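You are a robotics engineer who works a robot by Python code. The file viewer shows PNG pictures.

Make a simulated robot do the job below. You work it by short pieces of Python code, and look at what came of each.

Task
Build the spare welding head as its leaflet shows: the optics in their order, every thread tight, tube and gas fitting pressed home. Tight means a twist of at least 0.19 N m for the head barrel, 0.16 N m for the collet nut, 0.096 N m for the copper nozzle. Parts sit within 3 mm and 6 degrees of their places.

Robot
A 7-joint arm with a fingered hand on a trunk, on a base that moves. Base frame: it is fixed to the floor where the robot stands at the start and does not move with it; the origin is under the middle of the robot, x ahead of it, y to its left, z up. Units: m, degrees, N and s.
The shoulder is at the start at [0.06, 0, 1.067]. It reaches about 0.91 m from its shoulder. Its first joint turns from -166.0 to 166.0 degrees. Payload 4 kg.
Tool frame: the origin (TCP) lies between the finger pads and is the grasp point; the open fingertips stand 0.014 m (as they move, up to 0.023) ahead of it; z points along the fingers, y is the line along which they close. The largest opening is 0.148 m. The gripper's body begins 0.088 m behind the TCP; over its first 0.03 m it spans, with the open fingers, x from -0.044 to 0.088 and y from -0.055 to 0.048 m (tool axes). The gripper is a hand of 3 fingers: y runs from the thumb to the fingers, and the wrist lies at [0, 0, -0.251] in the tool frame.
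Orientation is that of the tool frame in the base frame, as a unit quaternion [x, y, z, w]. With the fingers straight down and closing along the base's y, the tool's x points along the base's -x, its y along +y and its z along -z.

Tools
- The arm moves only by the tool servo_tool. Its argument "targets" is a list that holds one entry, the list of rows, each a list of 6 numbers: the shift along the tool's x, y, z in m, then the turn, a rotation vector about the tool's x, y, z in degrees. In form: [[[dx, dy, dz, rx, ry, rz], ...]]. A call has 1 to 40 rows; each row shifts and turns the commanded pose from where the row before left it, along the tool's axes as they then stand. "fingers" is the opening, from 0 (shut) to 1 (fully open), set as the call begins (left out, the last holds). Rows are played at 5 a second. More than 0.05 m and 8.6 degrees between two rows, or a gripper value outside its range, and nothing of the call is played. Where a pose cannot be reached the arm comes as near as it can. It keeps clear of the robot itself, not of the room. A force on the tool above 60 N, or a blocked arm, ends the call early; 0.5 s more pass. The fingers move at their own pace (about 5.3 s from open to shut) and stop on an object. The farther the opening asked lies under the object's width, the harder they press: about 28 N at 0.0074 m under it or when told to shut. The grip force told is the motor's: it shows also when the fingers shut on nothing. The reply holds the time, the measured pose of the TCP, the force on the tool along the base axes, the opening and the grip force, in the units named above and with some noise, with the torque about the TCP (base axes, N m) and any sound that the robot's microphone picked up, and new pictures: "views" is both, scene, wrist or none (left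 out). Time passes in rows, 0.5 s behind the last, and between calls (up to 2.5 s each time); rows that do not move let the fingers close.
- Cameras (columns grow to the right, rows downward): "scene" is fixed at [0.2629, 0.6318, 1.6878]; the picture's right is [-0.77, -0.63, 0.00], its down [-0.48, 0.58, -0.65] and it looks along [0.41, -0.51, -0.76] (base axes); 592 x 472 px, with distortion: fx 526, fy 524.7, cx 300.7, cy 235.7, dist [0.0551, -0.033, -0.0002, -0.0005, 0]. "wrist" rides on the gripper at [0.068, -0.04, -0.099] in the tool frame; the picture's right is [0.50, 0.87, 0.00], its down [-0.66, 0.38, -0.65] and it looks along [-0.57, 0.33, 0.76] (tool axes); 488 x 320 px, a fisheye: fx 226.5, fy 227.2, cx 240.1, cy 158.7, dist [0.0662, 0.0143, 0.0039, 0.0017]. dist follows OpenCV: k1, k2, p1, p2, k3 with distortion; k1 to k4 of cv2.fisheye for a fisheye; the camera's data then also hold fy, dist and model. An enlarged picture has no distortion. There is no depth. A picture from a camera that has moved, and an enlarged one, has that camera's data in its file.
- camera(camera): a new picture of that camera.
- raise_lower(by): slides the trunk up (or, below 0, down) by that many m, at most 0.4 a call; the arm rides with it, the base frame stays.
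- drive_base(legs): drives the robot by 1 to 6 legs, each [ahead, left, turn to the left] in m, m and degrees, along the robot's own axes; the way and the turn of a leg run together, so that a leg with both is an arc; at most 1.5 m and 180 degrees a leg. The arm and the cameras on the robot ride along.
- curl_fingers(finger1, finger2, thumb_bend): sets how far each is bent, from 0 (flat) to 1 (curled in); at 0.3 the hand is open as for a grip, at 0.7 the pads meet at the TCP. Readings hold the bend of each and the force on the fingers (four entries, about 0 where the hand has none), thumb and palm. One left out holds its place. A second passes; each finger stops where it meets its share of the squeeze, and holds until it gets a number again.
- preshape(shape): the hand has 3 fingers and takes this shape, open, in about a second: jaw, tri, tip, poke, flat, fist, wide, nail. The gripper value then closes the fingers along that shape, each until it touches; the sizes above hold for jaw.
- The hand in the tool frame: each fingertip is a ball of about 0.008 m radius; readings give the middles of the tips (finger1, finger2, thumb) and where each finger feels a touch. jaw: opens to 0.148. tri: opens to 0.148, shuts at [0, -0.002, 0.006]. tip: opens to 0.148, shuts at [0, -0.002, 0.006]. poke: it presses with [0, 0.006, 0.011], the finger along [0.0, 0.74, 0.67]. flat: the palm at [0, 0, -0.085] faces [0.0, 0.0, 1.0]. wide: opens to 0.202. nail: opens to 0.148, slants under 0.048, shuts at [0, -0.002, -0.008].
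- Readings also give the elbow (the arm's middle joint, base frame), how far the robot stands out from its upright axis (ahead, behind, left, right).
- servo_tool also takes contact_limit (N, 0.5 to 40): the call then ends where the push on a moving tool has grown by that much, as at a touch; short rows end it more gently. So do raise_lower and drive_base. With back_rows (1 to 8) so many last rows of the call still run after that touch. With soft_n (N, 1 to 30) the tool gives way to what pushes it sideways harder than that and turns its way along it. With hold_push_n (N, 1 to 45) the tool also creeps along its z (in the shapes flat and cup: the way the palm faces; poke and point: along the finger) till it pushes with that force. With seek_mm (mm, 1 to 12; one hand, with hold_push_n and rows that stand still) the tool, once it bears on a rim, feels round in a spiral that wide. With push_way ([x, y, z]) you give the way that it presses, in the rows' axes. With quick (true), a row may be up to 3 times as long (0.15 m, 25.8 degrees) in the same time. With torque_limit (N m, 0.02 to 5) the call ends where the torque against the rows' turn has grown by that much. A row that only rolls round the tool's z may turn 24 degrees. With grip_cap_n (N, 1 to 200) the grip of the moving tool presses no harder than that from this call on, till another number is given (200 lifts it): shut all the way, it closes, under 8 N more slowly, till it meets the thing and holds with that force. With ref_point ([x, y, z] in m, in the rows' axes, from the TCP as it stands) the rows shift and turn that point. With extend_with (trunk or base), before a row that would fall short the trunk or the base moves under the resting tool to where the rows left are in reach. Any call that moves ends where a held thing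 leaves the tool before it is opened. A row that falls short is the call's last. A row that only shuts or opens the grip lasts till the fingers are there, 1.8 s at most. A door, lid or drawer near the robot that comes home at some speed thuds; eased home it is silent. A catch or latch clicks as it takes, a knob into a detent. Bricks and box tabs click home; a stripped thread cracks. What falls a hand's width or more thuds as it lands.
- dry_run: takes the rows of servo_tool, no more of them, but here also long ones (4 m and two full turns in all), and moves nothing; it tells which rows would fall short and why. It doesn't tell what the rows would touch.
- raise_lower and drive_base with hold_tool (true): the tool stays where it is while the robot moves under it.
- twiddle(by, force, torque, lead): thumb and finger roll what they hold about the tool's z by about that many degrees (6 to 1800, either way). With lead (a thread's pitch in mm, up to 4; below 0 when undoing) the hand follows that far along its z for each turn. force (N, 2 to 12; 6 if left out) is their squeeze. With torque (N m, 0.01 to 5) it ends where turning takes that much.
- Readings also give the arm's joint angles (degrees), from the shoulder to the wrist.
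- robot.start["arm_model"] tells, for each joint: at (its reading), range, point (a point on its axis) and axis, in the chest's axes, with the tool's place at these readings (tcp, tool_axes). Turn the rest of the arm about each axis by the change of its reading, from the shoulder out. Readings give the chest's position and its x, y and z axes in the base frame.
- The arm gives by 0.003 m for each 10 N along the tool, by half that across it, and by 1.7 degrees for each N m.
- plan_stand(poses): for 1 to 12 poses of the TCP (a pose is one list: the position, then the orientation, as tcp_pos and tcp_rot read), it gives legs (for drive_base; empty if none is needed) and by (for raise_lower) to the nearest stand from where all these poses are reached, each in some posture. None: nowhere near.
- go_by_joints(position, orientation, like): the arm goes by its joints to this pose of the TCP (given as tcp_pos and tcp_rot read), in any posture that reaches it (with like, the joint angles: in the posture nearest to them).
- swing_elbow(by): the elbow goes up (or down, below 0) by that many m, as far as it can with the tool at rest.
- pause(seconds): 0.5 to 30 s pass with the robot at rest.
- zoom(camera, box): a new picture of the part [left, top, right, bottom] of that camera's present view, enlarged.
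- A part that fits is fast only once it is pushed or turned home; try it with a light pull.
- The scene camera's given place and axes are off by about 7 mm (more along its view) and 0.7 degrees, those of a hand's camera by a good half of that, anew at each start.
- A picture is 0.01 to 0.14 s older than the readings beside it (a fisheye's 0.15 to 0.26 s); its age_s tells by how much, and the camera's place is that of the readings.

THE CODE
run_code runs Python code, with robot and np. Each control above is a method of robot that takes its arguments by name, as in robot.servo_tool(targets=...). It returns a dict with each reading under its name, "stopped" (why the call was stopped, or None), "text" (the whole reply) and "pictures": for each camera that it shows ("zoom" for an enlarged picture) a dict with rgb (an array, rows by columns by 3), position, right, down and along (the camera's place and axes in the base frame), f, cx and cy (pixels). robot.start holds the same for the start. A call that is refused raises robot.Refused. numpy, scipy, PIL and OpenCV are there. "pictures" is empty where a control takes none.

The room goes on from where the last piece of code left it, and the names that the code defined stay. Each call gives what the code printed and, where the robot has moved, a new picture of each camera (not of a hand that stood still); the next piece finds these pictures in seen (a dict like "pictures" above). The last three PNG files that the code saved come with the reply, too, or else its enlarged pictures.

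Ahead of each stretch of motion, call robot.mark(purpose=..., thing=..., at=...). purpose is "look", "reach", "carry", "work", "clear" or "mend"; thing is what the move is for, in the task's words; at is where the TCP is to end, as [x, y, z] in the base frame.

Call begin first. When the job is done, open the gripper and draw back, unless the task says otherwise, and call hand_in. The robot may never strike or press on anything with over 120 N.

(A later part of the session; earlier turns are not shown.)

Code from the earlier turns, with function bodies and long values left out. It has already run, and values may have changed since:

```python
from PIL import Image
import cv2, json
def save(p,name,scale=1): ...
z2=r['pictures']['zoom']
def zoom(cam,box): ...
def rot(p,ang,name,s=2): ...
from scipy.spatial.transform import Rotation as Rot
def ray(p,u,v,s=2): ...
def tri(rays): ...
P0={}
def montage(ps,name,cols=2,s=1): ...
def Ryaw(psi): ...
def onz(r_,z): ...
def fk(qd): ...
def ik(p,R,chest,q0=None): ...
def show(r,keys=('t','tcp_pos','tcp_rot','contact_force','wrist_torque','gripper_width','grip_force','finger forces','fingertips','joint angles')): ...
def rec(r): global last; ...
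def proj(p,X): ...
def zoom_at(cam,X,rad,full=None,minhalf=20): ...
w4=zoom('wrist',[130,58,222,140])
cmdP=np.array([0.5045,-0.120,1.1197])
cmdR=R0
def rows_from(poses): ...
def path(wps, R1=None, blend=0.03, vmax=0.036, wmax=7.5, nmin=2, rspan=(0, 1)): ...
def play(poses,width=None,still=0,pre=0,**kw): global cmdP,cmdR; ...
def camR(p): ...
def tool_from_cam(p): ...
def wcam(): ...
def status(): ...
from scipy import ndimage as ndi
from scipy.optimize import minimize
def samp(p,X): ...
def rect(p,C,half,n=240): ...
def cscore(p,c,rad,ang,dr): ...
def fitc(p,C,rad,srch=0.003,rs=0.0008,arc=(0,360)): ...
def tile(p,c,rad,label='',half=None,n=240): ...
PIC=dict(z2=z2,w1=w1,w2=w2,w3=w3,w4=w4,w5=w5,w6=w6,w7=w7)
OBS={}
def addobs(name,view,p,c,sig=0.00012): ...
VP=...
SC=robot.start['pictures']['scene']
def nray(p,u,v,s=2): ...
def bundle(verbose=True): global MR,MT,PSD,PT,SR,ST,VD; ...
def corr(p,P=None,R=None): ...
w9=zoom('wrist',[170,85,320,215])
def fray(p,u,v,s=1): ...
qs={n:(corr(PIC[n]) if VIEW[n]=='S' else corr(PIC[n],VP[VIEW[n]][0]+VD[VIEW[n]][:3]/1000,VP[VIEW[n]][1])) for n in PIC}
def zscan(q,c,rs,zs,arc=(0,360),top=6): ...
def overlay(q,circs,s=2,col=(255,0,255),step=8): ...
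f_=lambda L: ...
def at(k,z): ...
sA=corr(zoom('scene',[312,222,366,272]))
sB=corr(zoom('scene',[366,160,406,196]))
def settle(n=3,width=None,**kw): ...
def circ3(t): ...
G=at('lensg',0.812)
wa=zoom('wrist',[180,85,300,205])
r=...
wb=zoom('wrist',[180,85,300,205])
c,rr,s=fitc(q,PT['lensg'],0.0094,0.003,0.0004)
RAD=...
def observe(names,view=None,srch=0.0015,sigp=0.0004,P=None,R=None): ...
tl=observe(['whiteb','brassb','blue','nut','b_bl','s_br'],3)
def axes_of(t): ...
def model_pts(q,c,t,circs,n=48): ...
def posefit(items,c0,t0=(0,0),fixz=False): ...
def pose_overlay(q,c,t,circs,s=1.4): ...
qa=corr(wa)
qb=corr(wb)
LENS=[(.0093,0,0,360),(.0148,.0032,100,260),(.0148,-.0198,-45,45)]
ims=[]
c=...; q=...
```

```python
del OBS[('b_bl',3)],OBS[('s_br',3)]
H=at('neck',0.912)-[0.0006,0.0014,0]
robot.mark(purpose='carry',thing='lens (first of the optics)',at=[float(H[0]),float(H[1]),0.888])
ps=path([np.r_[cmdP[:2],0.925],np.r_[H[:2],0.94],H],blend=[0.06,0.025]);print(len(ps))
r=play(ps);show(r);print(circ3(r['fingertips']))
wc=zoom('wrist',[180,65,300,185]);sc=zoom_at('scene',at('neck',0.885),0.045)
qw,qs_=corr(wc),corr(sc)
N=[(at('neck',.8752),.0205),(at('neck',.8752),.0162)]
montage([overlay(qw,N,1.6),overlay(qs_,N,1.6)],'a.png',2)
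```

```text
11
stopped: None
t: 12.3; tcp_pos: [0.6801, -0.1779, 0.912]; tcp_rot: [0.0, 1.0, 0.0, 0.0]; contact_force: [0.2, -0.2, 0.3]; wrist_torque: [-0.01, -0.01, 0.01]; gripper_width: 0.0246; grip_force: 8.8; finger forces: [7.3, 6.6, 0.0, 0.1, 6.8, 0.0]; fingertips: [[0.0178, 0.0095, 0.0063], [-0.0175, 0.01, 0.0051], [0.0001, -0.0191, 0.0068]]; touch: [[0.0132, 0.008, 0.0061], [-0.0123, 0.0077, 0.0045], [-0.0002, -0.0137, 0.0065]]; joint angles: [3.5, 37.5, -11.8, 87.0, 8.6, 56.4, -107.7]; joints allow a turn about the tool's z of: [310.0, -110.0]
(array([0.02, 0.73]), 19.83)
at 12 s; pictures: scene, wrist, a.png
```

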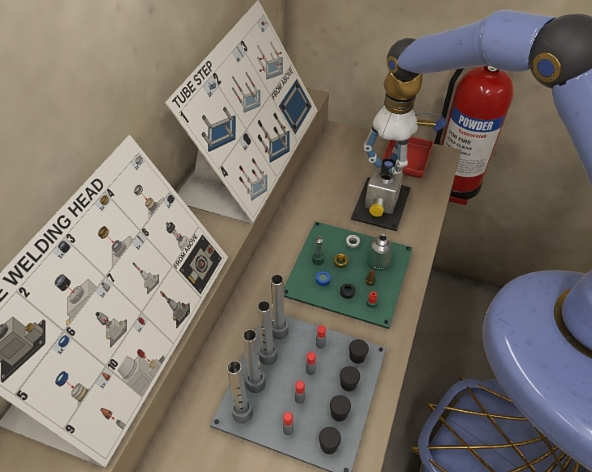

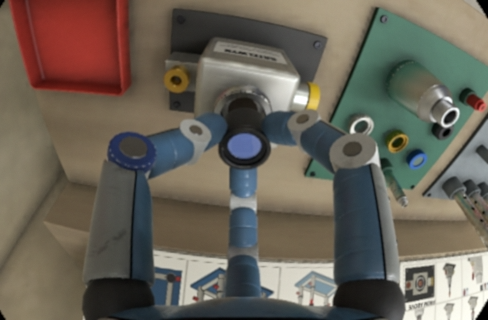

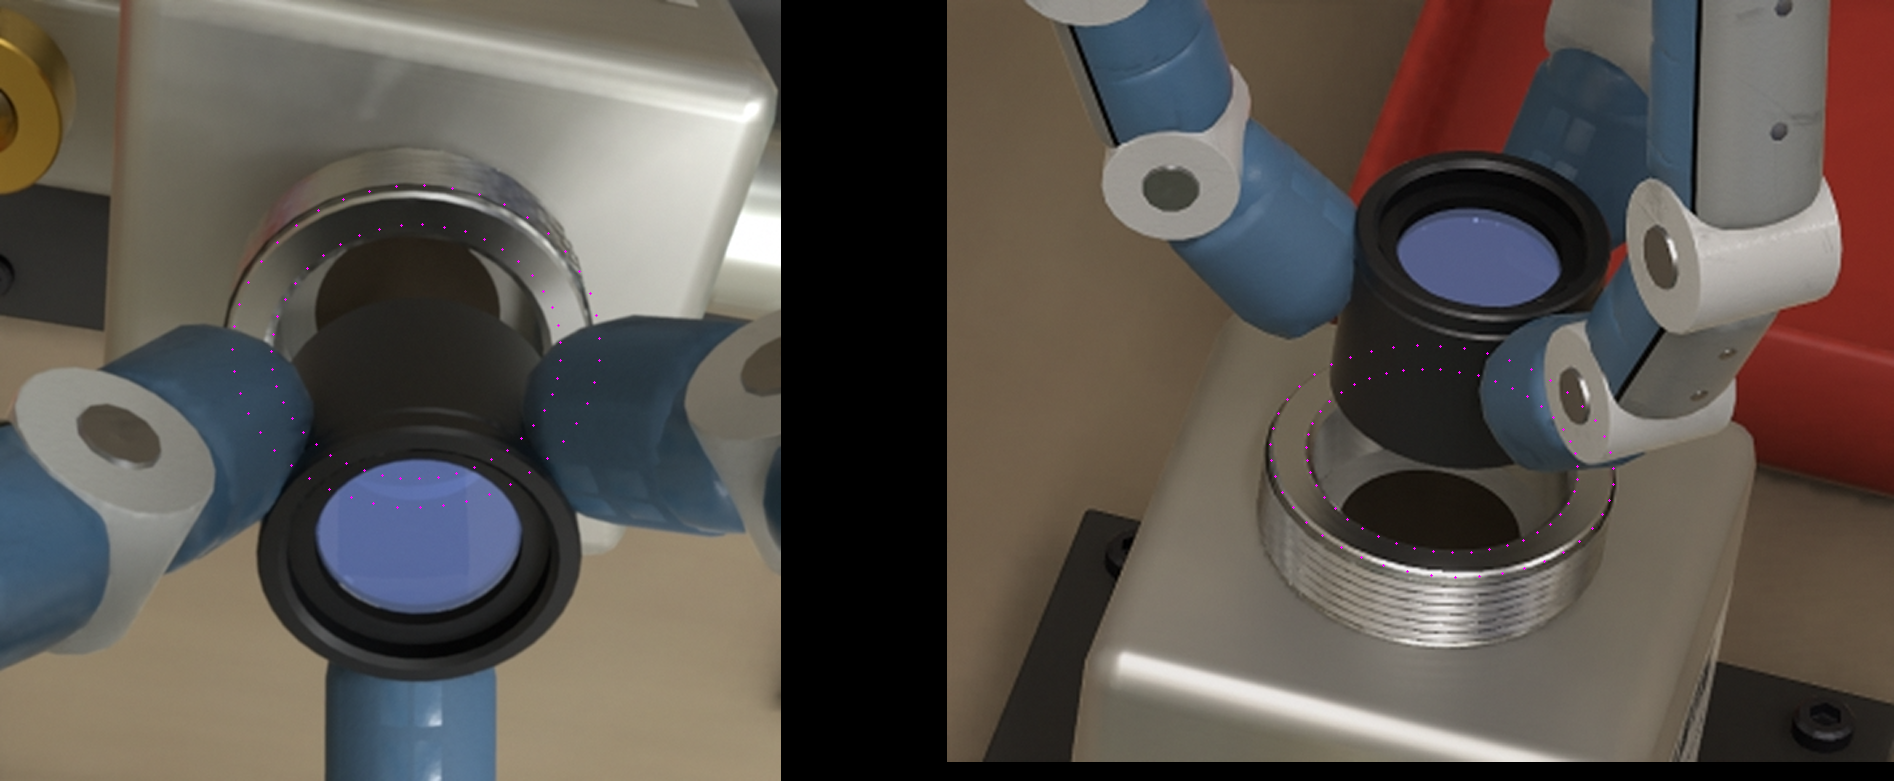

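```python
tl=observe(['whiteb','brassb','blue','barrel','gas','b_fl'],4)
P0['seat']=at('neck',0.8644);RAD['seat']=.0108
def arcfor(q,c,a0,a1):
    az=np.degrees(np.arctan2(*(q['position']-c)[[1,0]]));return (az+a0,az+a1)
# outer rim of the neck in three views
P0['rim']=at('neck',.8750)
for v,q,ar in((4,qw,(-80,80)),('S',qs_,(-110,80)),(1,corr(w4,*VP[1][:2]),(0,360))):
    c,rr,s=fitc(q,P0['rim'],.0205,0.0015,0,arc=arcfor(q,P0['rim'],*ar));addobs('rim',v,q,c,0.0003);print(v,c,rr,s);tl.append(tile(q,c,rr,'rim',n=200))
# gas port
pw=corr(zoom('wrist',[152,55,200,103]));q4=corr(w4,*VP[1][:2])
x,e=tri([ray(q4,196,548),ray(pw,488,488)]);print(x,e);P0['port']=x
for v,q in((4,pw),(1,q4)):
    c,rr,s=fitc(q,x,.011,0.003,0.001);addobs('port',v,q,c);print(v,c,rr,s);tl.append(tile(q,c,rr,'port',n=200))
bundle()
P4=VP[4][0]+VD[4][:3]/1000;qw=corr(wc,P4);qs_=corr(sc)
cs=[]
for q in(qw,qs_):
    c,rr,s=fitc(q,at('neck',.908),.0092,0.004,0.0004);d=c-q['position'];cs.append((q['position'],d/np.linalg.norm(d)));tl.append(tile(q,c,rr,'lens',n=200))
x,e=tri(cs);print('lens',x,e,(x-PT['rim'])*1000,(x-cmdP)*1000)
montage(tl,'b.png',7)
L=[(x+[0,0,.0035],.0148),(x+[0,0,-.0203],.0148),(PT['rim'],.0205)]
montage([overlay(qw,L,1.6),overlay(qs_,L,1.6)],'a.png',2)
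```

```text
whiteb [ 0.45 -0.02  0.  ] 9.72 10.4
brassb [ 0.46 -0.18  0.  ] 9.7 10.2
blue [ 0.42 -0.74  0.  ] 9.7 7.7
barrel [ 0.33 -0.49  0.  ] 7.19 10.2
gas [ 0.63 -0.68  0.  ] 2.96 9.3
b_fl [0.41 0.51 0.  ] 3.42 9.1
4 [ 0.6813 -0.1779  0.875 ] 0.0205 7.304493106873721
S [ 0.6808 -0.1785  0.875 ] 0.0205 7.577560252516097
1 [ 0.6804 -0.1773  0.875 ] 0.0205 5.7121803144613015
[ 0.6989 -0.2334  0.8286] [1.3, 1.3]
4 [ 0.7006 -0.2325  0.8286] 0.010993283120515117 7.075795565165481
1 [ 0.6995 -0.2321  0.8286] 0.011006991758075315 5.360499072858414
chi2 55.8 dof 99 mount [-0.79 -0.67  0.61  0.18 -0.25  0.12] +- [0.51 0.43 0.67 0.09 0.07 0.1 ] scene [ 0.23  5.82  1.07 -0.3   0.18  0.35]
barrel [ 0.5827 -0.0186  0.8669] [0.5 0.5 0.8]
blue [0.6429 0.0998 0.802 ] [0.6 0.6 0.8]
brassb [0.643  0.0377 0.7988] [0.6 0.5 0.8]
gas [0.5317 0.0803 0.8214] [0.6 0.6 0.8]
lensg [0.7014 0.0006 0.8065] [0.6 0.5 0.8]
neck [ 0.6805 -0.1774  0.8747] [0.7 0.5 0.9]
nozzle [0.5651 0.0375 0.8274] [0.6 0.5 0.8]
nut [0.5856 0.0909 0.8032] [0.6 0.6 0.8]
port [ 0.7019 -0.2327  0.8256] [1.2 0.6 2. ]
rim [ 0.6808 -0.1778  0.8753] [0.7 0.5 0.9]
s_fr [ 0.5533 -0.0917  0.7884] [0.6 0.6 0.8]
tube [0.6848 0.0629 0.8652] [0.6 0.5 0.8]
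whiteb [ 0.6571 -0.0259  0.7956] [0.6 0.5 0.8]
0 [ 0.54 -0.3  -0.1  -0.02  0.01  0.01]
1 [-0.09 -0.08  0.02  0.01 -0.04 -0.02]
2 [ 0.08 -0.03 -0.1   0.02  0.01  0.  ]
3 [-0.02  0.29 -0.   -0.04 -0.03  0.01]
4 [-0.22 -0.07  0.12  0.03  0.03 -0.01]
lens [ 0.6803 -0.1773  0.9074] [0.2, 0.2] [-0.4925  0.4869 32.0179] [ 0.6903  1.5456 -4.6411]
at 12 s; pictures: b.png, a.png
```

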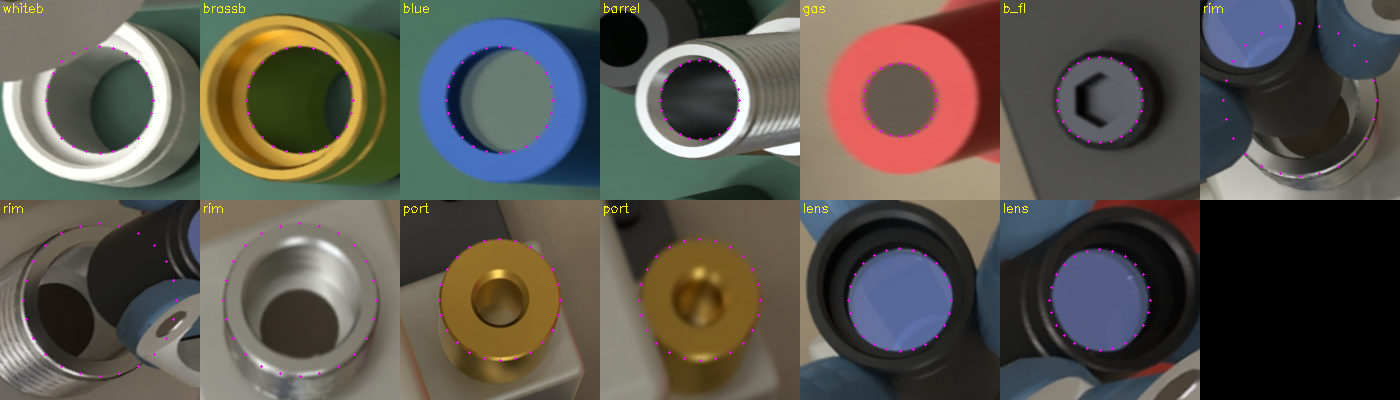

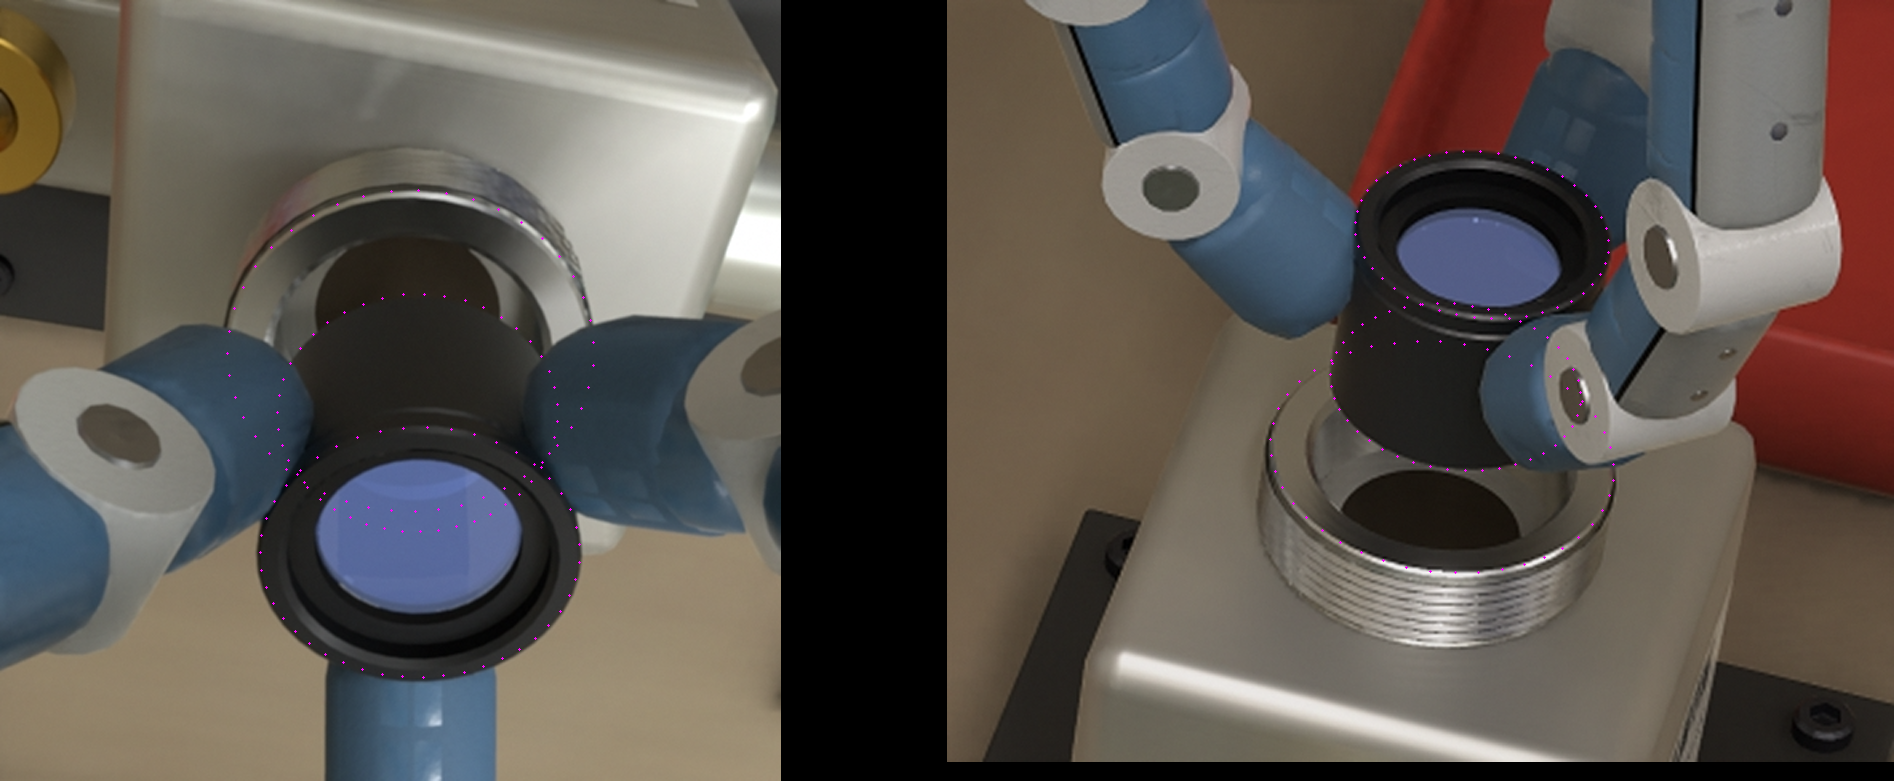

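```python
T=cmdP+[0.0005,-0.0006,0]
def down_rows(xy,zs): return [(np.r_[xy[:2],z],cmdR) for z in zs]
r=play(down_rows(T,[.908,.904,.901,.898,.895,.892,.890,.8885,.887]),contact_limit=3);print(r['text']);p=status()
def look(z=0.885,rad=0.045,box=(180,65,300,185),circs=(),s=1.5,name='a.png'):
    global qw,qs_
    qw=corr(zoom('wrist',box));qs_=corr(zoom_at('scene',at('rim',z) if np.isscalar(z) else z,rad,SC))
    montage([overlay(qw,circs,s),overlay(qs_,circs,s)],name,2)
look()
```

```text
t: 14.3
tcp_pos: [0.6801, -0.1782, 0.891]
tcp_rot: [0.0, 1.0, 0.0, 0.0]
contact_force: [0.4, -0.3, 0.9]
wrist_torque: [0.0, 0.01, 0.0]
gripper_width: 0.0248
grip_force: 8.2
shape: tip
bend: [0.63, 0.64, 0.64]
finger forces: [8.6, 6.9, 0.1, 0.0, 7.4, 0.0]
fingertips: [[0.0178, 0.0095, 0.0063], [-0.0175, 0.01, 0.0051], [0.0001, -0.0191, 0.0068]]
touch: [[0.0128, 0.0076, 0.0069], [-0.0132, 0.0077, 0.0045], [0.0005, -0.0142, 0.0057]]
joint angles: [3.9, 39.3, -11.2, 87.7, 8.8, 53.9, -107.8]
elbow: [0.4079, -0.0987, 1.3077]
joints allow a turn about the tool's z of: [310.0, -110.0]
trunk travel left (down, up): [-0.501, 0.089]
robot x, y, heading: [0.1085, -0.0737, -0.0]
stands out: [0.629, 0.343, 0.323, 0.323]
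chest position: [0.11, -0.0741, 1.0663]
chest axes: [[1.0, -0.0002, 0.0], [0.0002, 1.0, 0.0], [0.0, 0.0, 1.0]]
stopped in row 8: the force on the tool changed by as much as was asked; the commanded pose now lies on the row's line, as far along as the tool got
cmd [ 0.6801 -0.1795  0.887 ] cam-tcp [ 0.6788 -0.1783  0.8929] d mm [-1.26  1.17  5.86] rot err [ 0.15 -0.04  0.05]
at 14 s; pictures: scene, wrist, a.png
```

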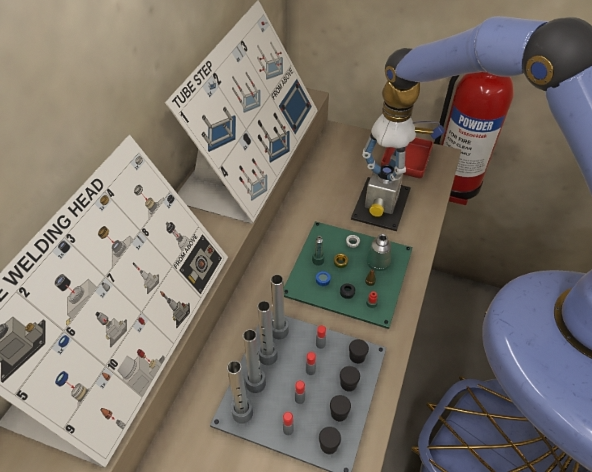

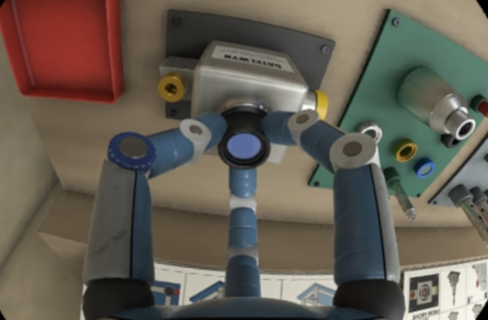

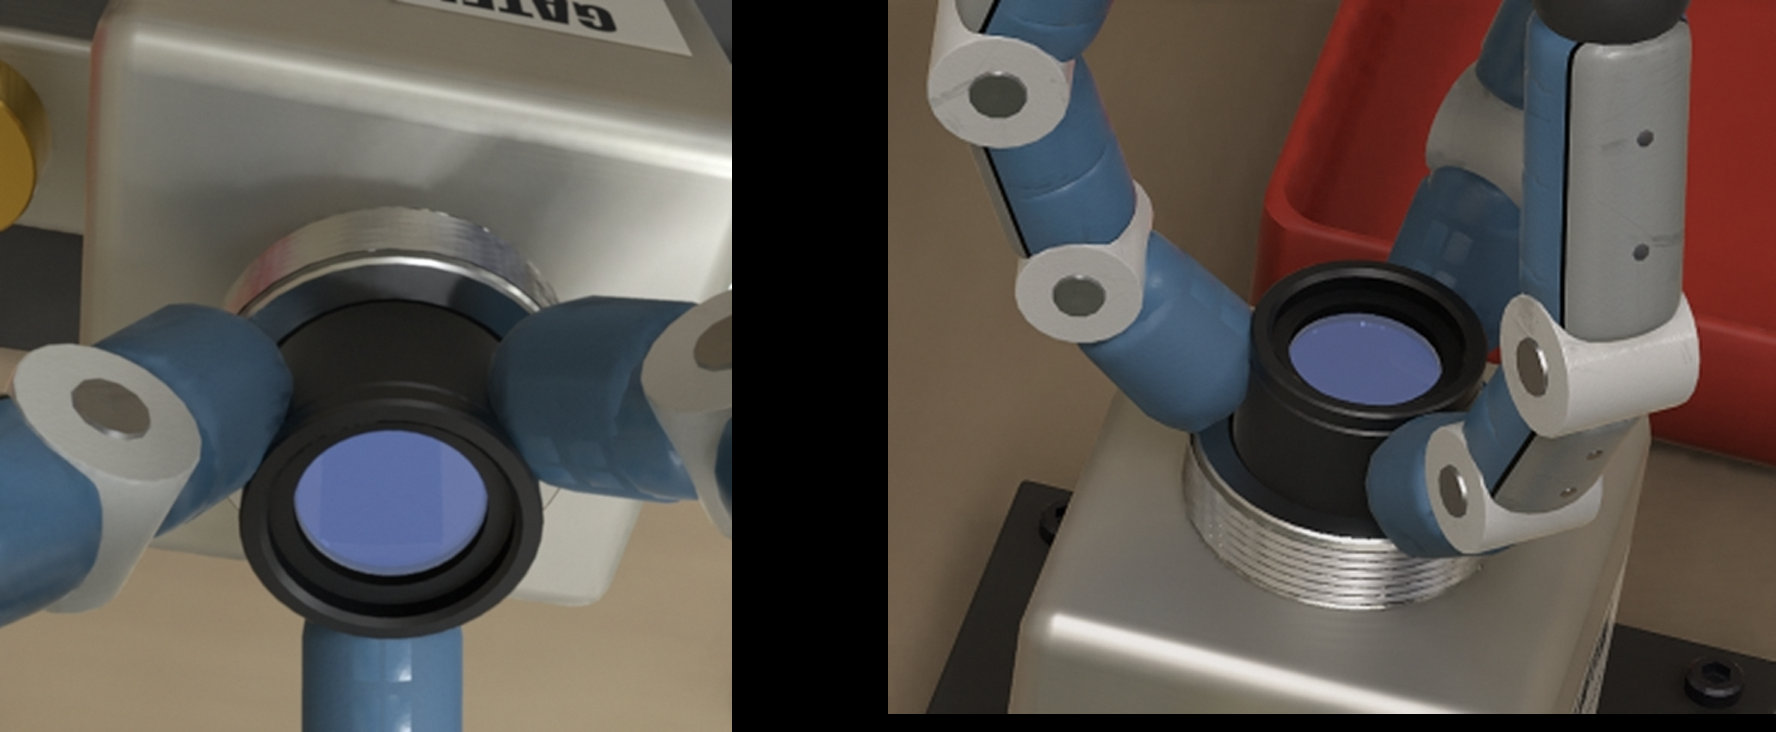

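```python
RAD['port']=.011
def locate(names,P=None,R=None,srch=0.003,show_=False):
    P=np.array(last['tcp_pos']) if P is None else P;R=cmdR if R is None else R;full=wcam();rays=[];tl=[]
    for k in names:
        p=zoom_at('wrist',PT[k],RAD[k]+0.009,full)
        if p is None: continue
        q=corr(p,P,R);c,rr,s=fitc(q,PT[k],RAD[k],srch,0.0003);d=c-q['position'];rays.append((PT[k],d/np.linalg.norm(d)));tl.append(tile(q,c,rr,k,n=160))
    x,e=tri(rays);x=x-R.apply(MT);print('located',x,e)
    if show_: montage(tl,'l.png',8)
    return x
Pn=locate(['port','brassb','barrel','b_fl','blue'])
qw=corr(qw,Pn) if False else corr(zoom('wrist',(180,65,300,185)),Pn)
def tri_circle(qs,c0,rad,srch=0.004,rs=0.0004):
    cs=[];tl=[]
    for q in qs:
        c,rr,s=fitc(q,c0,rad,srch,rs);d=c-q['position'];cs.append((q['position'],d/np.linalg.norm(d)));tl.append(tile(q,c,rr,f'{rr*1000:.2f}',n=200))
    x,e=tri(cs);return x,e,tl
x,e,tl=tri_circle([qw,qs_],at('rim',.887),.0092);print('lens glass',x,e)
q4=corr(w4,*VP[1][:2]);im=overlay(q4,[(at('rim',.8753),.0205),(at('rim',.8644),.0153),(at('rim',.8674),.0153)],4)[1100:1700,560:1160]
qq=corr(sc);im2=overlay(qq,[(at('rim',.8753),.0205),(at('rim',.8644),.0153),(at('rim',.8674),.0153)],3)[650:1250,600:1300]
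qq=corr(z2);im3=overlay(qq,[(at('rim',.8753),.0205),(at('rim',.8644),.0153),(at('rim',.8674),.0153)],8)[350:800,2650:3200]
montage([im,im2,im3],'a.png',3)
```

```text
located [ 0.6805 -0.1794  0.8925] [0.2, 0.0, 0.2, 0.2, 0.2]
lens glass [ 0.6816 -0.1777  0.8871] [0.5, 0.5]
at 14 s; pictures: none, as the robot has not moved
```

View /workdir/runs/start0/a.png

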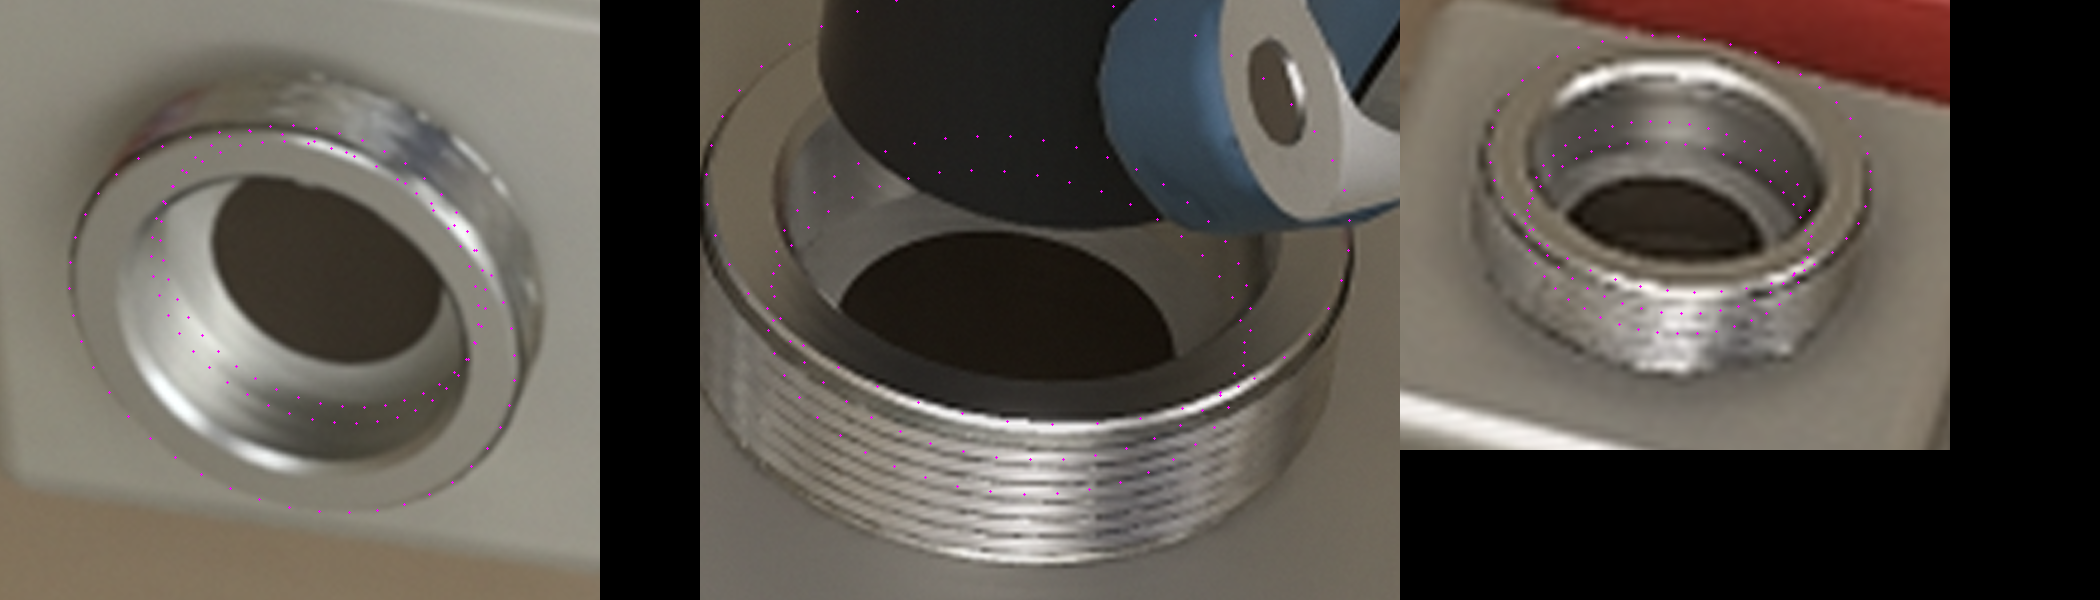

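```python
cmdP=np.array([0.6803,-0.1793,0.892])
robot.mark(purpose='work',thing='lens (first of the optics)',at=[0.6803,-0.1793,0.889])
r=settle(6,hold_push_n=5);show(r);print(r['text'].split('\n')[-1])
Pn=locate(['port','brassb','barrel','b_fl','blue'])
look();qw=corr(zoom('wrist',(180,65,300,185)),Pn)
x,e,tl=tri_circle([qw,qs_],at('rim',.886),.0092);print('lens glass',x,e)
def rotim(p,ang): return np.array(Image.fromarray(p['rgb'].astype(np.uint8)).rotate(ang,resample=Image.BICUBIC))
montage([rotim(zoom('scene',[90,220,135,265]),-45),rotim(zoom('scene',[45,270,95,320]),-45)],'b.png',2,1.5)
```

```text
stopped: None
t: 15.7; tcp_pos: [0.6801, -0.1782, 0.8908]; tcp_rot: [0.0, 1.0, 0.001, -0.001]; contact_force: [-0.3, -0.7, 2.7]; mean force: [-0.99, 0.49, 3.65]; wrist_torque: [0.03, 0.06, -0.03]; gripper_width: 0.0249; grip_force: 8.1; finger forces: [11.1, 7.4, 0.0, 0.0, 7.8, 0.0]; fingertips: [[0.0179, 0.0101, 0.0049], [-0.0175, 0.01, 0.0051], [0.0001, -0.0191, 0.0068]]; touch: [[0.0143, 0.0075, 0.008], [-0.0127, 0.0065, 0.0058], [0.0006, -0.0143, 0.0055]]; joint angles: [4.0, 39.4, -11.1, 87.6, 8.8, 54.0, -107.9]; joints allow a turn about the tool's z of: [310.0, -110.0]
chest axes: [[1.0, -0.0002, 0.0001], [0.0002, 1.0, -0.0001], [-0.0001, 0.0001, 1.0]]
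located [ 0.6804 -0.1793  0.8922] [0.2, 0.0, 0.1, 0.3, 0.2]
lens glass [ 0.6815 -0.1778  0.887 ] [0.4, 0.4]
at 16 s; pictures: scene, wrist, a.png, b.png
```

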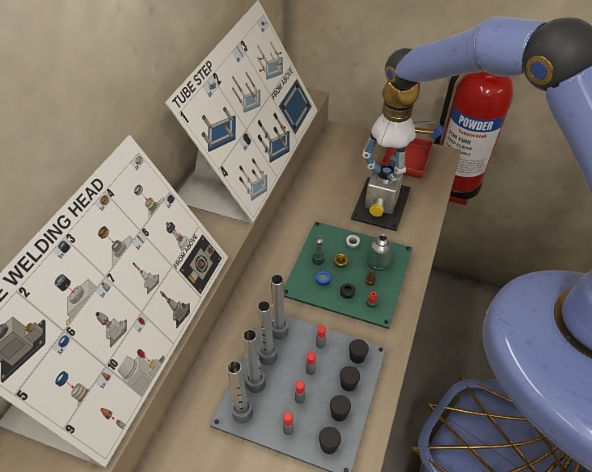

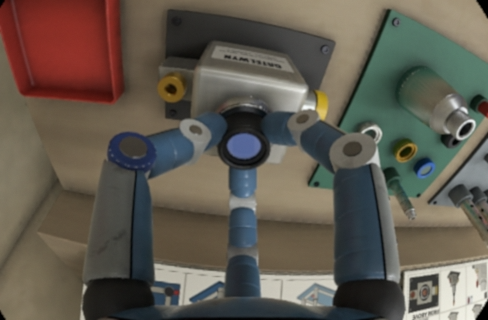

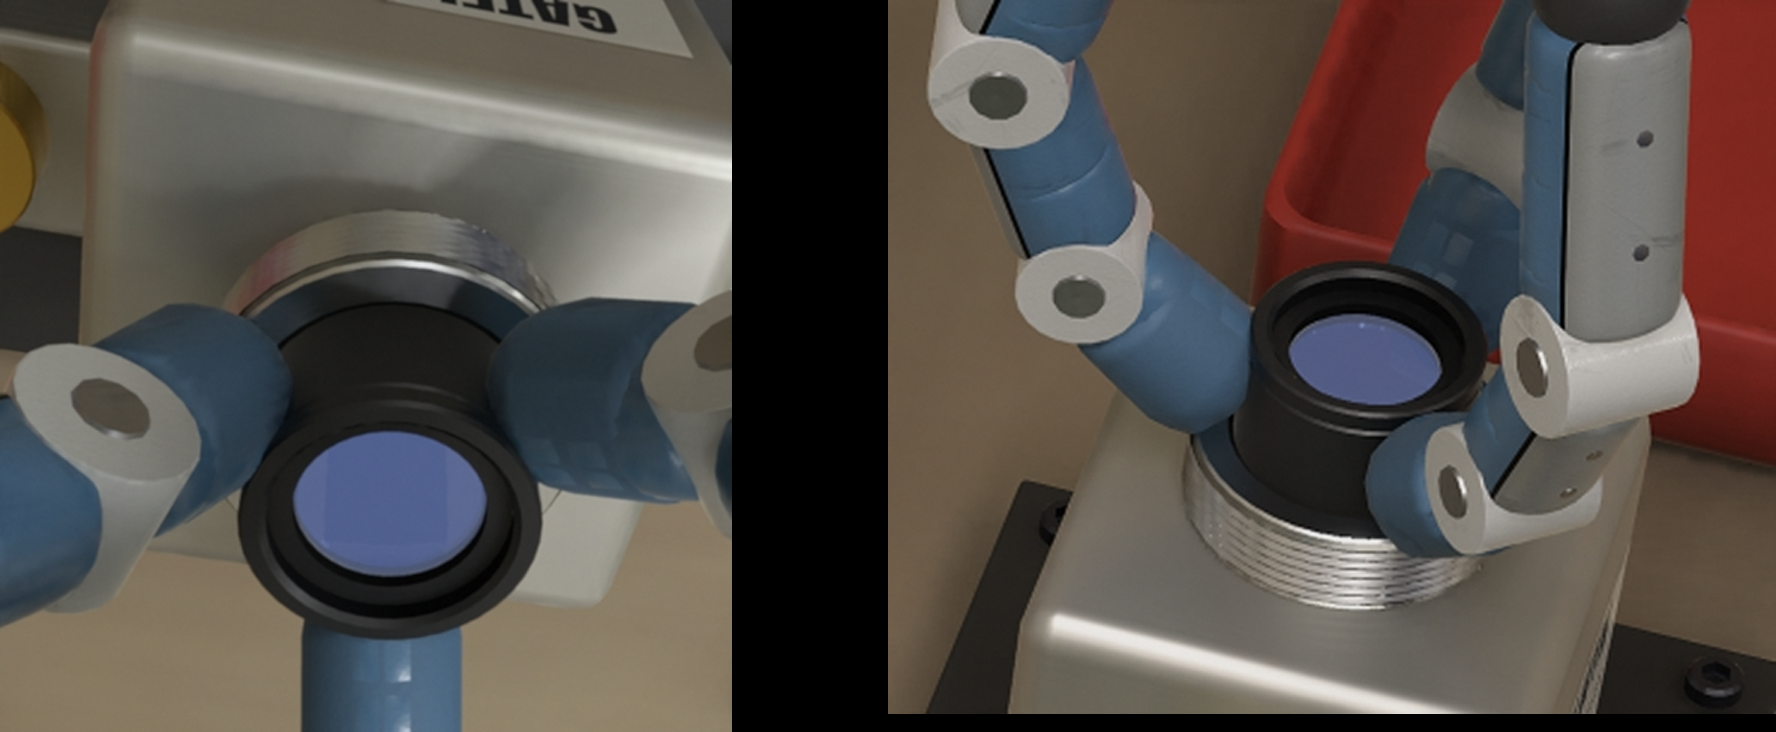

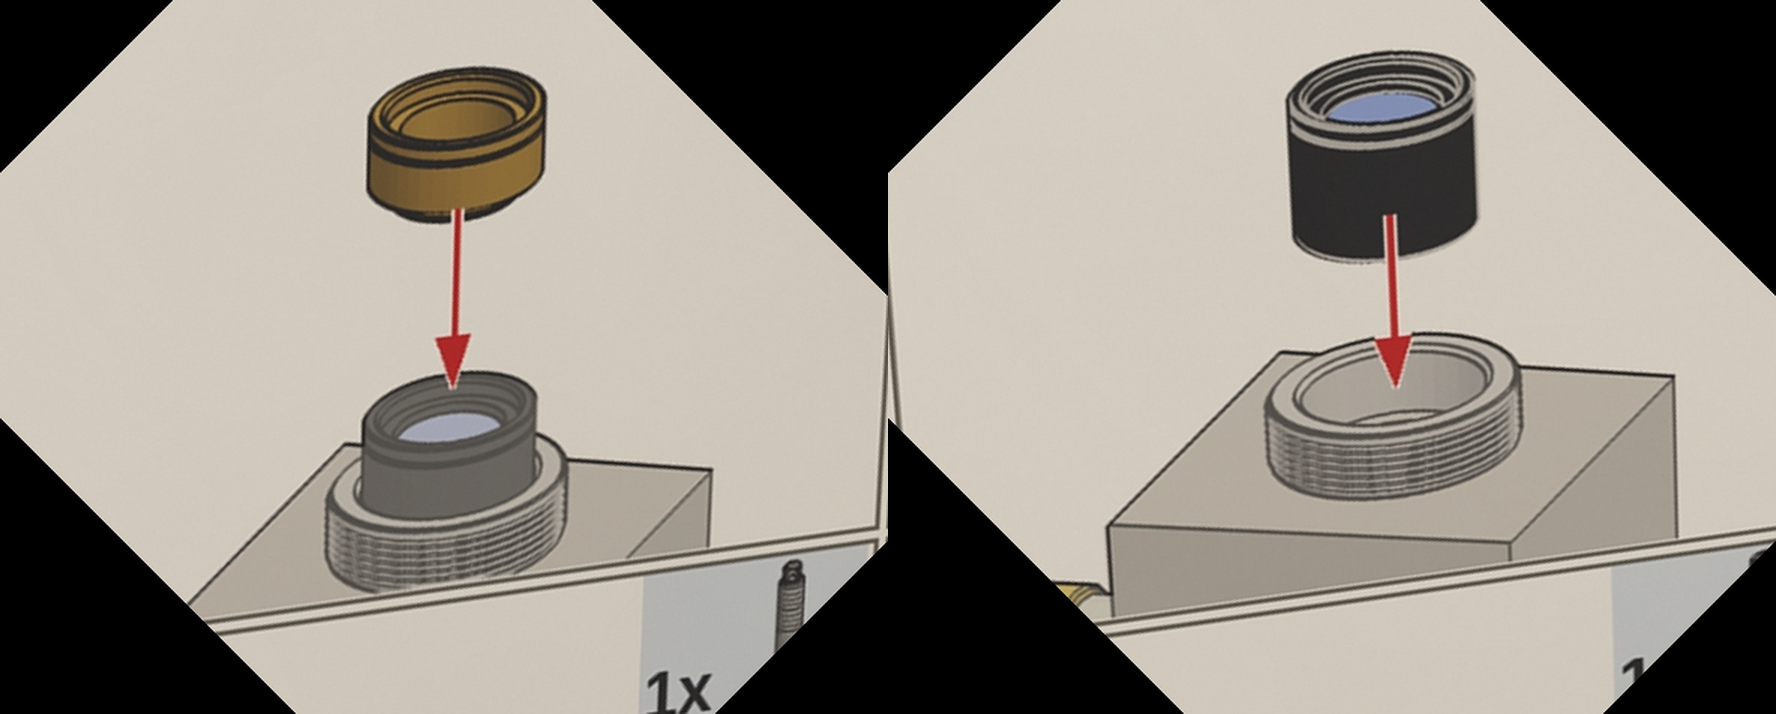

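```python
cmdP=np.array([0.6803,-0.1793,0.8908])
robot.mark(purpose='clear',thing='lens (first of the optics)',at=[0.6803,-0.1793,0.893])
r=play(down_rows(cmdP,[.8918,.8925,.893]),width=0.038);show(r)
Pn=locate(['port','brassb','barrel','b_fl','blue']);cmdP=Pn.copy()
look();x,e,tl=tri_circle([qw,qs_],at('rim',.884),.0092);print('lens glass',x,e)
ZP=0.7863
def prof(k,pr): return (PT[k][:2].copy(),np.array(pr))
OBST={'white':prof('whiteb',[(ZP,.015),(.798,.015)]),'brass':prof('brassb',[(ZP,.015),(.8012,.015)]),'blue':prof('blue',[(ZP,.015),(.802,.015)]),
'nut':prof('nut',[(ZP,.016),(.803,.016)]),'tube':prof('tube',[(ZP,.0135),(.807,.0135),(.8071,.007),(.8652,.007)]),'nozzle':prof('nozzle',[(ZP,.0108),(.797,.0108),(.8274,.003)]),
'gas':prof('gas',[(ZP,.011),(.797,.011),(.7971,.008),(.8214,.008)]),'barrel':prof('barrel',[(ZP,.0268),(.794,.0268),(.843,.0205),(.852,.013),(.8521,.0105),(.867,.0105)])}
def hand_pts(width):
    rt=width/2+.008;ch=np.array([(rt,.006),(rt+.017,-.0086),(.057+.55*(rt-.03),-.0416),(.036,-.09)]);pts=[]
    for a in np.radians([30,150,270]):
        for i in range(3):
            for t in np.linspace(0,1,8): r_,z=ch[i]*(1-t)+ch[i+1]*t;pts.append([r_*np.cos(a),r_*np.sin(a),z,.0115 if (i or t>.6) else .0095])
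    for a in np.radians(np.arange(0,360,15)): pts.append([.034*np.cos(a),.034*np.sin(a),-.099,.013]);pts.append([.034*np.cos(a),.034*np.sin(a),-.125,.013]);pts.append([.022*np.cos(a),.022*np.sin(a),-.16,.013]);pts.append([.022*np.cos(a),.022*np.sin(a),-.19,.013])
    pts.append([.076,-.044,-.109,.02]);return np.array(pts)
def clearance(P,R,width,obst):
    hp=hand_pts(width);X=P+R.apply(hp[:,:3]);out={}
    for k,(xy,pr) in obst.items():
        zs=np.linspace(pr[0,0],pr[-1,0],120);rs=np.interp(zs,pr[:,0],pr[:,1]);rho=np.linalg.norm(X[:,:2]-xy,axis=1)
        out[k]=round(float((np.hypot(np.maximum(rho[:,None]-rs,0),X[:,2:3]-zs).min(1)-hp[:,3]).min())*1000,1)
    return out
def scan(k,z,w,gone):
    ob={a:b for a,b in OBST.items() if a not in gone}
    print(k,[(psi,)+min(((v,a) for a,v in clearance(at(k,z),Ryaw(psi),w,ob).items())) for psi in range(-60,61,10)])
scan('brassb',.803,.038,['brass']);scan('whiteb',.802,.038,['brass','white']);scan('blue',.803,.038,['brass','white','blue'])
```

```text
stopped: None
t: 16.8; tcp_pos: [0.6798, -0.1784, 0.8934]; tcp_rot: [0.0, 1.0, 0.0, 0.0]; contact_force: [0.0, 0.4, -0.1]; wrist_torque: [-0.04, 0.0, -0.01]; gripper_width: 0.0364; grip_force: 0.1; finger forces: [0.0, 0.0, 0.0, 0.1, 0.0, 0.0]; fingertips: [[0.0235, 0.0128, 0.0063], [-0.0231, 0.0135, 0.0064], [0.0002, -0.0263, 0.0057]]; joint angles: [3.9, 39.2, -11.2, 87.6, 8.7, 54.0, -107.8]; joints allow a turn about the tool's z of: [310.0, -110.0]
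located [ 0.6806 -0.1793  0.8928] [0.1, 0.1, 0.2, 0.2, 0.1]
lens glass [ 0.6816 -0.178   0.8829] [0.4, 0.4]
brassb [(-60, -2.1, 'blue'), (-50, -4.4, 'barrel'), (-40, -3.4, 'barrel'), (-30, 0.4, 'tube'), (-20, -6.2, 'tube'), (-10, -10.9, 'tube'), (0, -11.5, 'tube'), (10, -10.9, 'tube'), (20, -7.7, 'tube'), (30, -1.2, 'tube'), (40, 2.8, 'blue'), (50, -0.9, 'blue'), (60, -2.1, 'blue')]
whiteb [(-60, 10.2, 'barrel'), (-50, 17.6, 'barrel'), (-40, 24.2, 'barrel'), (-30, 24.0, 'barrel'), (-20, 16.8, 'barrel'), (-10, 9.5, 'barrel'), (0, 1.4, 'barrel'), (10, -6.7, 'barrel'), (20, -11.2, 'barrel'), (30, -11.2, 'barrel'), (40, -5.9, 'barrel'), (50, 2.4, 'barrel'), (60, 10.2, 'barrel')]
blue [(-60, -7.5, 'tube'), (-50, -1.9, 'tube'), (-40, 4.9, 'tube'), (-30, 12.0, 'tube'), (-20, 18.8, 'tube'), (-10, 16.5, 'nut'), (0, 9.8, 'nut'), (10, 3.4, 'nut'), (20, -2.0, 'nut'), (30, -5.4, 'nut'), (40, -10.1, 'tube'), (50, -11.5, 'tube'), (60, -7.5, 'tube')]
at 17 s; pictures: scene, wrist, a.png
```

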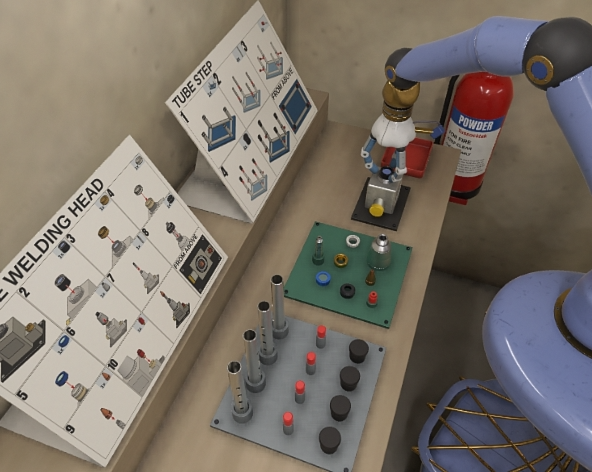

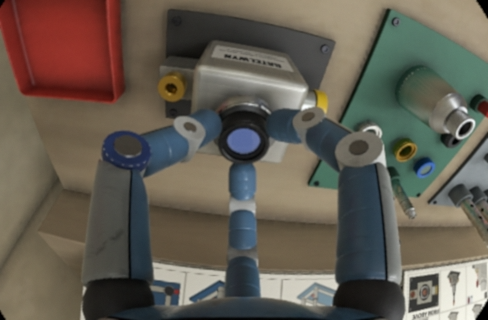

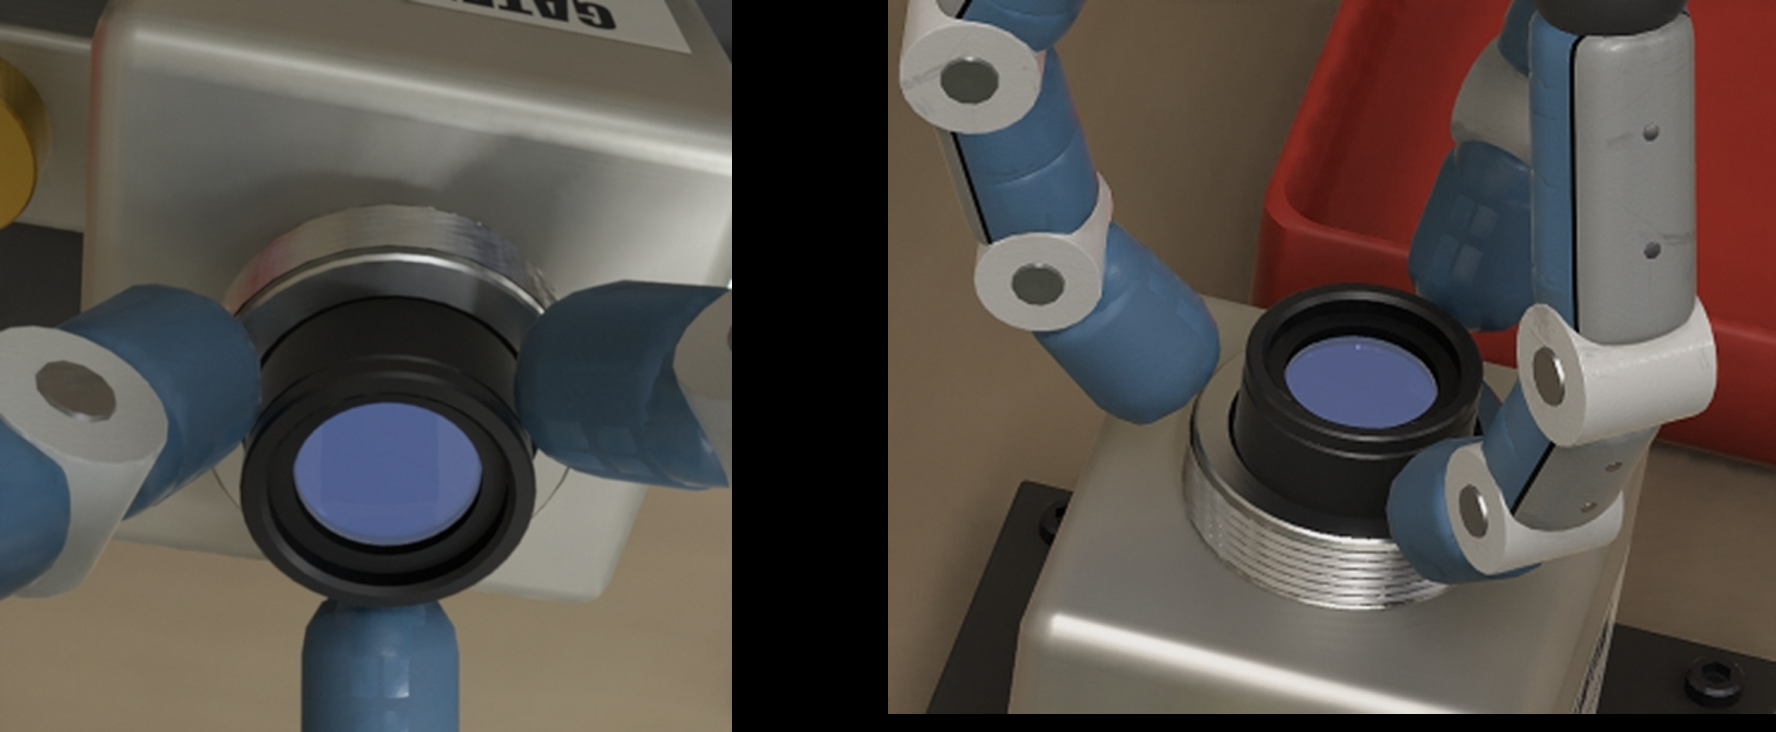

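```python
def montage(ps,name,cols=2,s=1):
    ims=[Image.fromarray((p['rgb'] if isinstance(p,dict) else p).astype(np.uint8)) for p in ps]
    ims=[i.resize((int(i.width*s),int(i.height*s)),Image.LANCZOS) for i in ims]
    w=max(i.width for i in ims);h=max(i.height for i in ims)
    M=Image.new('RGB',(w*cols,h*((len(ims)+cols-1)//cols)))
    for k,i in enumerate(ims): M.paste(i,((k%cols)*w,(k//cols)*h))
    if max(M.size)>1900: M.thumbnail((1900,1900))
    M.save(name)
# the seated lens is a good landmark of the head's axis
tl=observe(['port','brassb','barrel','blue'],5,sigp=0.001)
P0['lens2']=x;RAD['lens2']=.0092
for v,q in((5,qw),('S',qs_)):
    c,rr,s=fitc(q,x,.0092,.002,.0004);addobs('lens2',v,q,c,0.0002)
robot.mark(purpose='reach',thing='brass ring (second of the optics)',at=[0.643,0.0377,0.802])
ps=path([np.r_[cmdP[:2],0.93],at('brassb',0.925),at('brassb',0.89)],Ryaw(38),blend=0.025,rspan=(0.06,0.9));print(len(ps))
r=play(ps);show(r)
tl=observe(['whiteb','brassb','blue','nut','tube','s_bl','s_br'],6,srch=0.003,sigp=0.0007);montage(tl,'a.png',7)
```

```text
port [ 0.12 -0.1   0.  ] 11.19 6.8
brassb [0.01 0.08 0.  ] 9.72 9.3
barrel [-0.05 -0.3   0.  ] 7.16 9.6
blue [-0.02 -0.12  0.  ] 9.76 7.9
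10
stopped: None
t: 19.3; tcp_pos: [0.6423, 0.0378, 0.8888]; tcp_rot: [-0.326, 0.945, 0.0, -0.001]; contact_force: [-0.8, -0.5, -0.3]; wrist_torque: [0.0, 0.02, 0.01]; gripper_width: 0.0369; grip_force: 0.2; finger forces: [0.0, 0.1, 0.0, 0.0, 0.0, 0.0]; fingertips: [[0.0235, 0.0128, 0.0063], [-0.0231, 0.0135, 0.0064], [0.0004, -0.0265, 0.0064]]; joint angles: [-13.8, 34.2, -0.5, 96.9, 0.3, 49.0, -114.9]; joints allow a turn about the tool's z of: [330.0, -100.0]
whiteb [-0.71  0.33  0.  ] 9.78 12.0
brassb [-0.72  0.57  0.  ] 9.77 13.4
blue [-0.71  0.84  0.  ] 9.8 7.5
nut [ 3.76 -1.66  0.  ] 6.86 3.4
tube [-0.43  0.91  0.  ] 3.0 10.8
s_bl [-2.88  3.06  0.  ] 3.98 2.0
s_br [-1.38  0.33  0.  ] 3.98 4.9
at 19 s; pictures: scene, wrist, a.png
```

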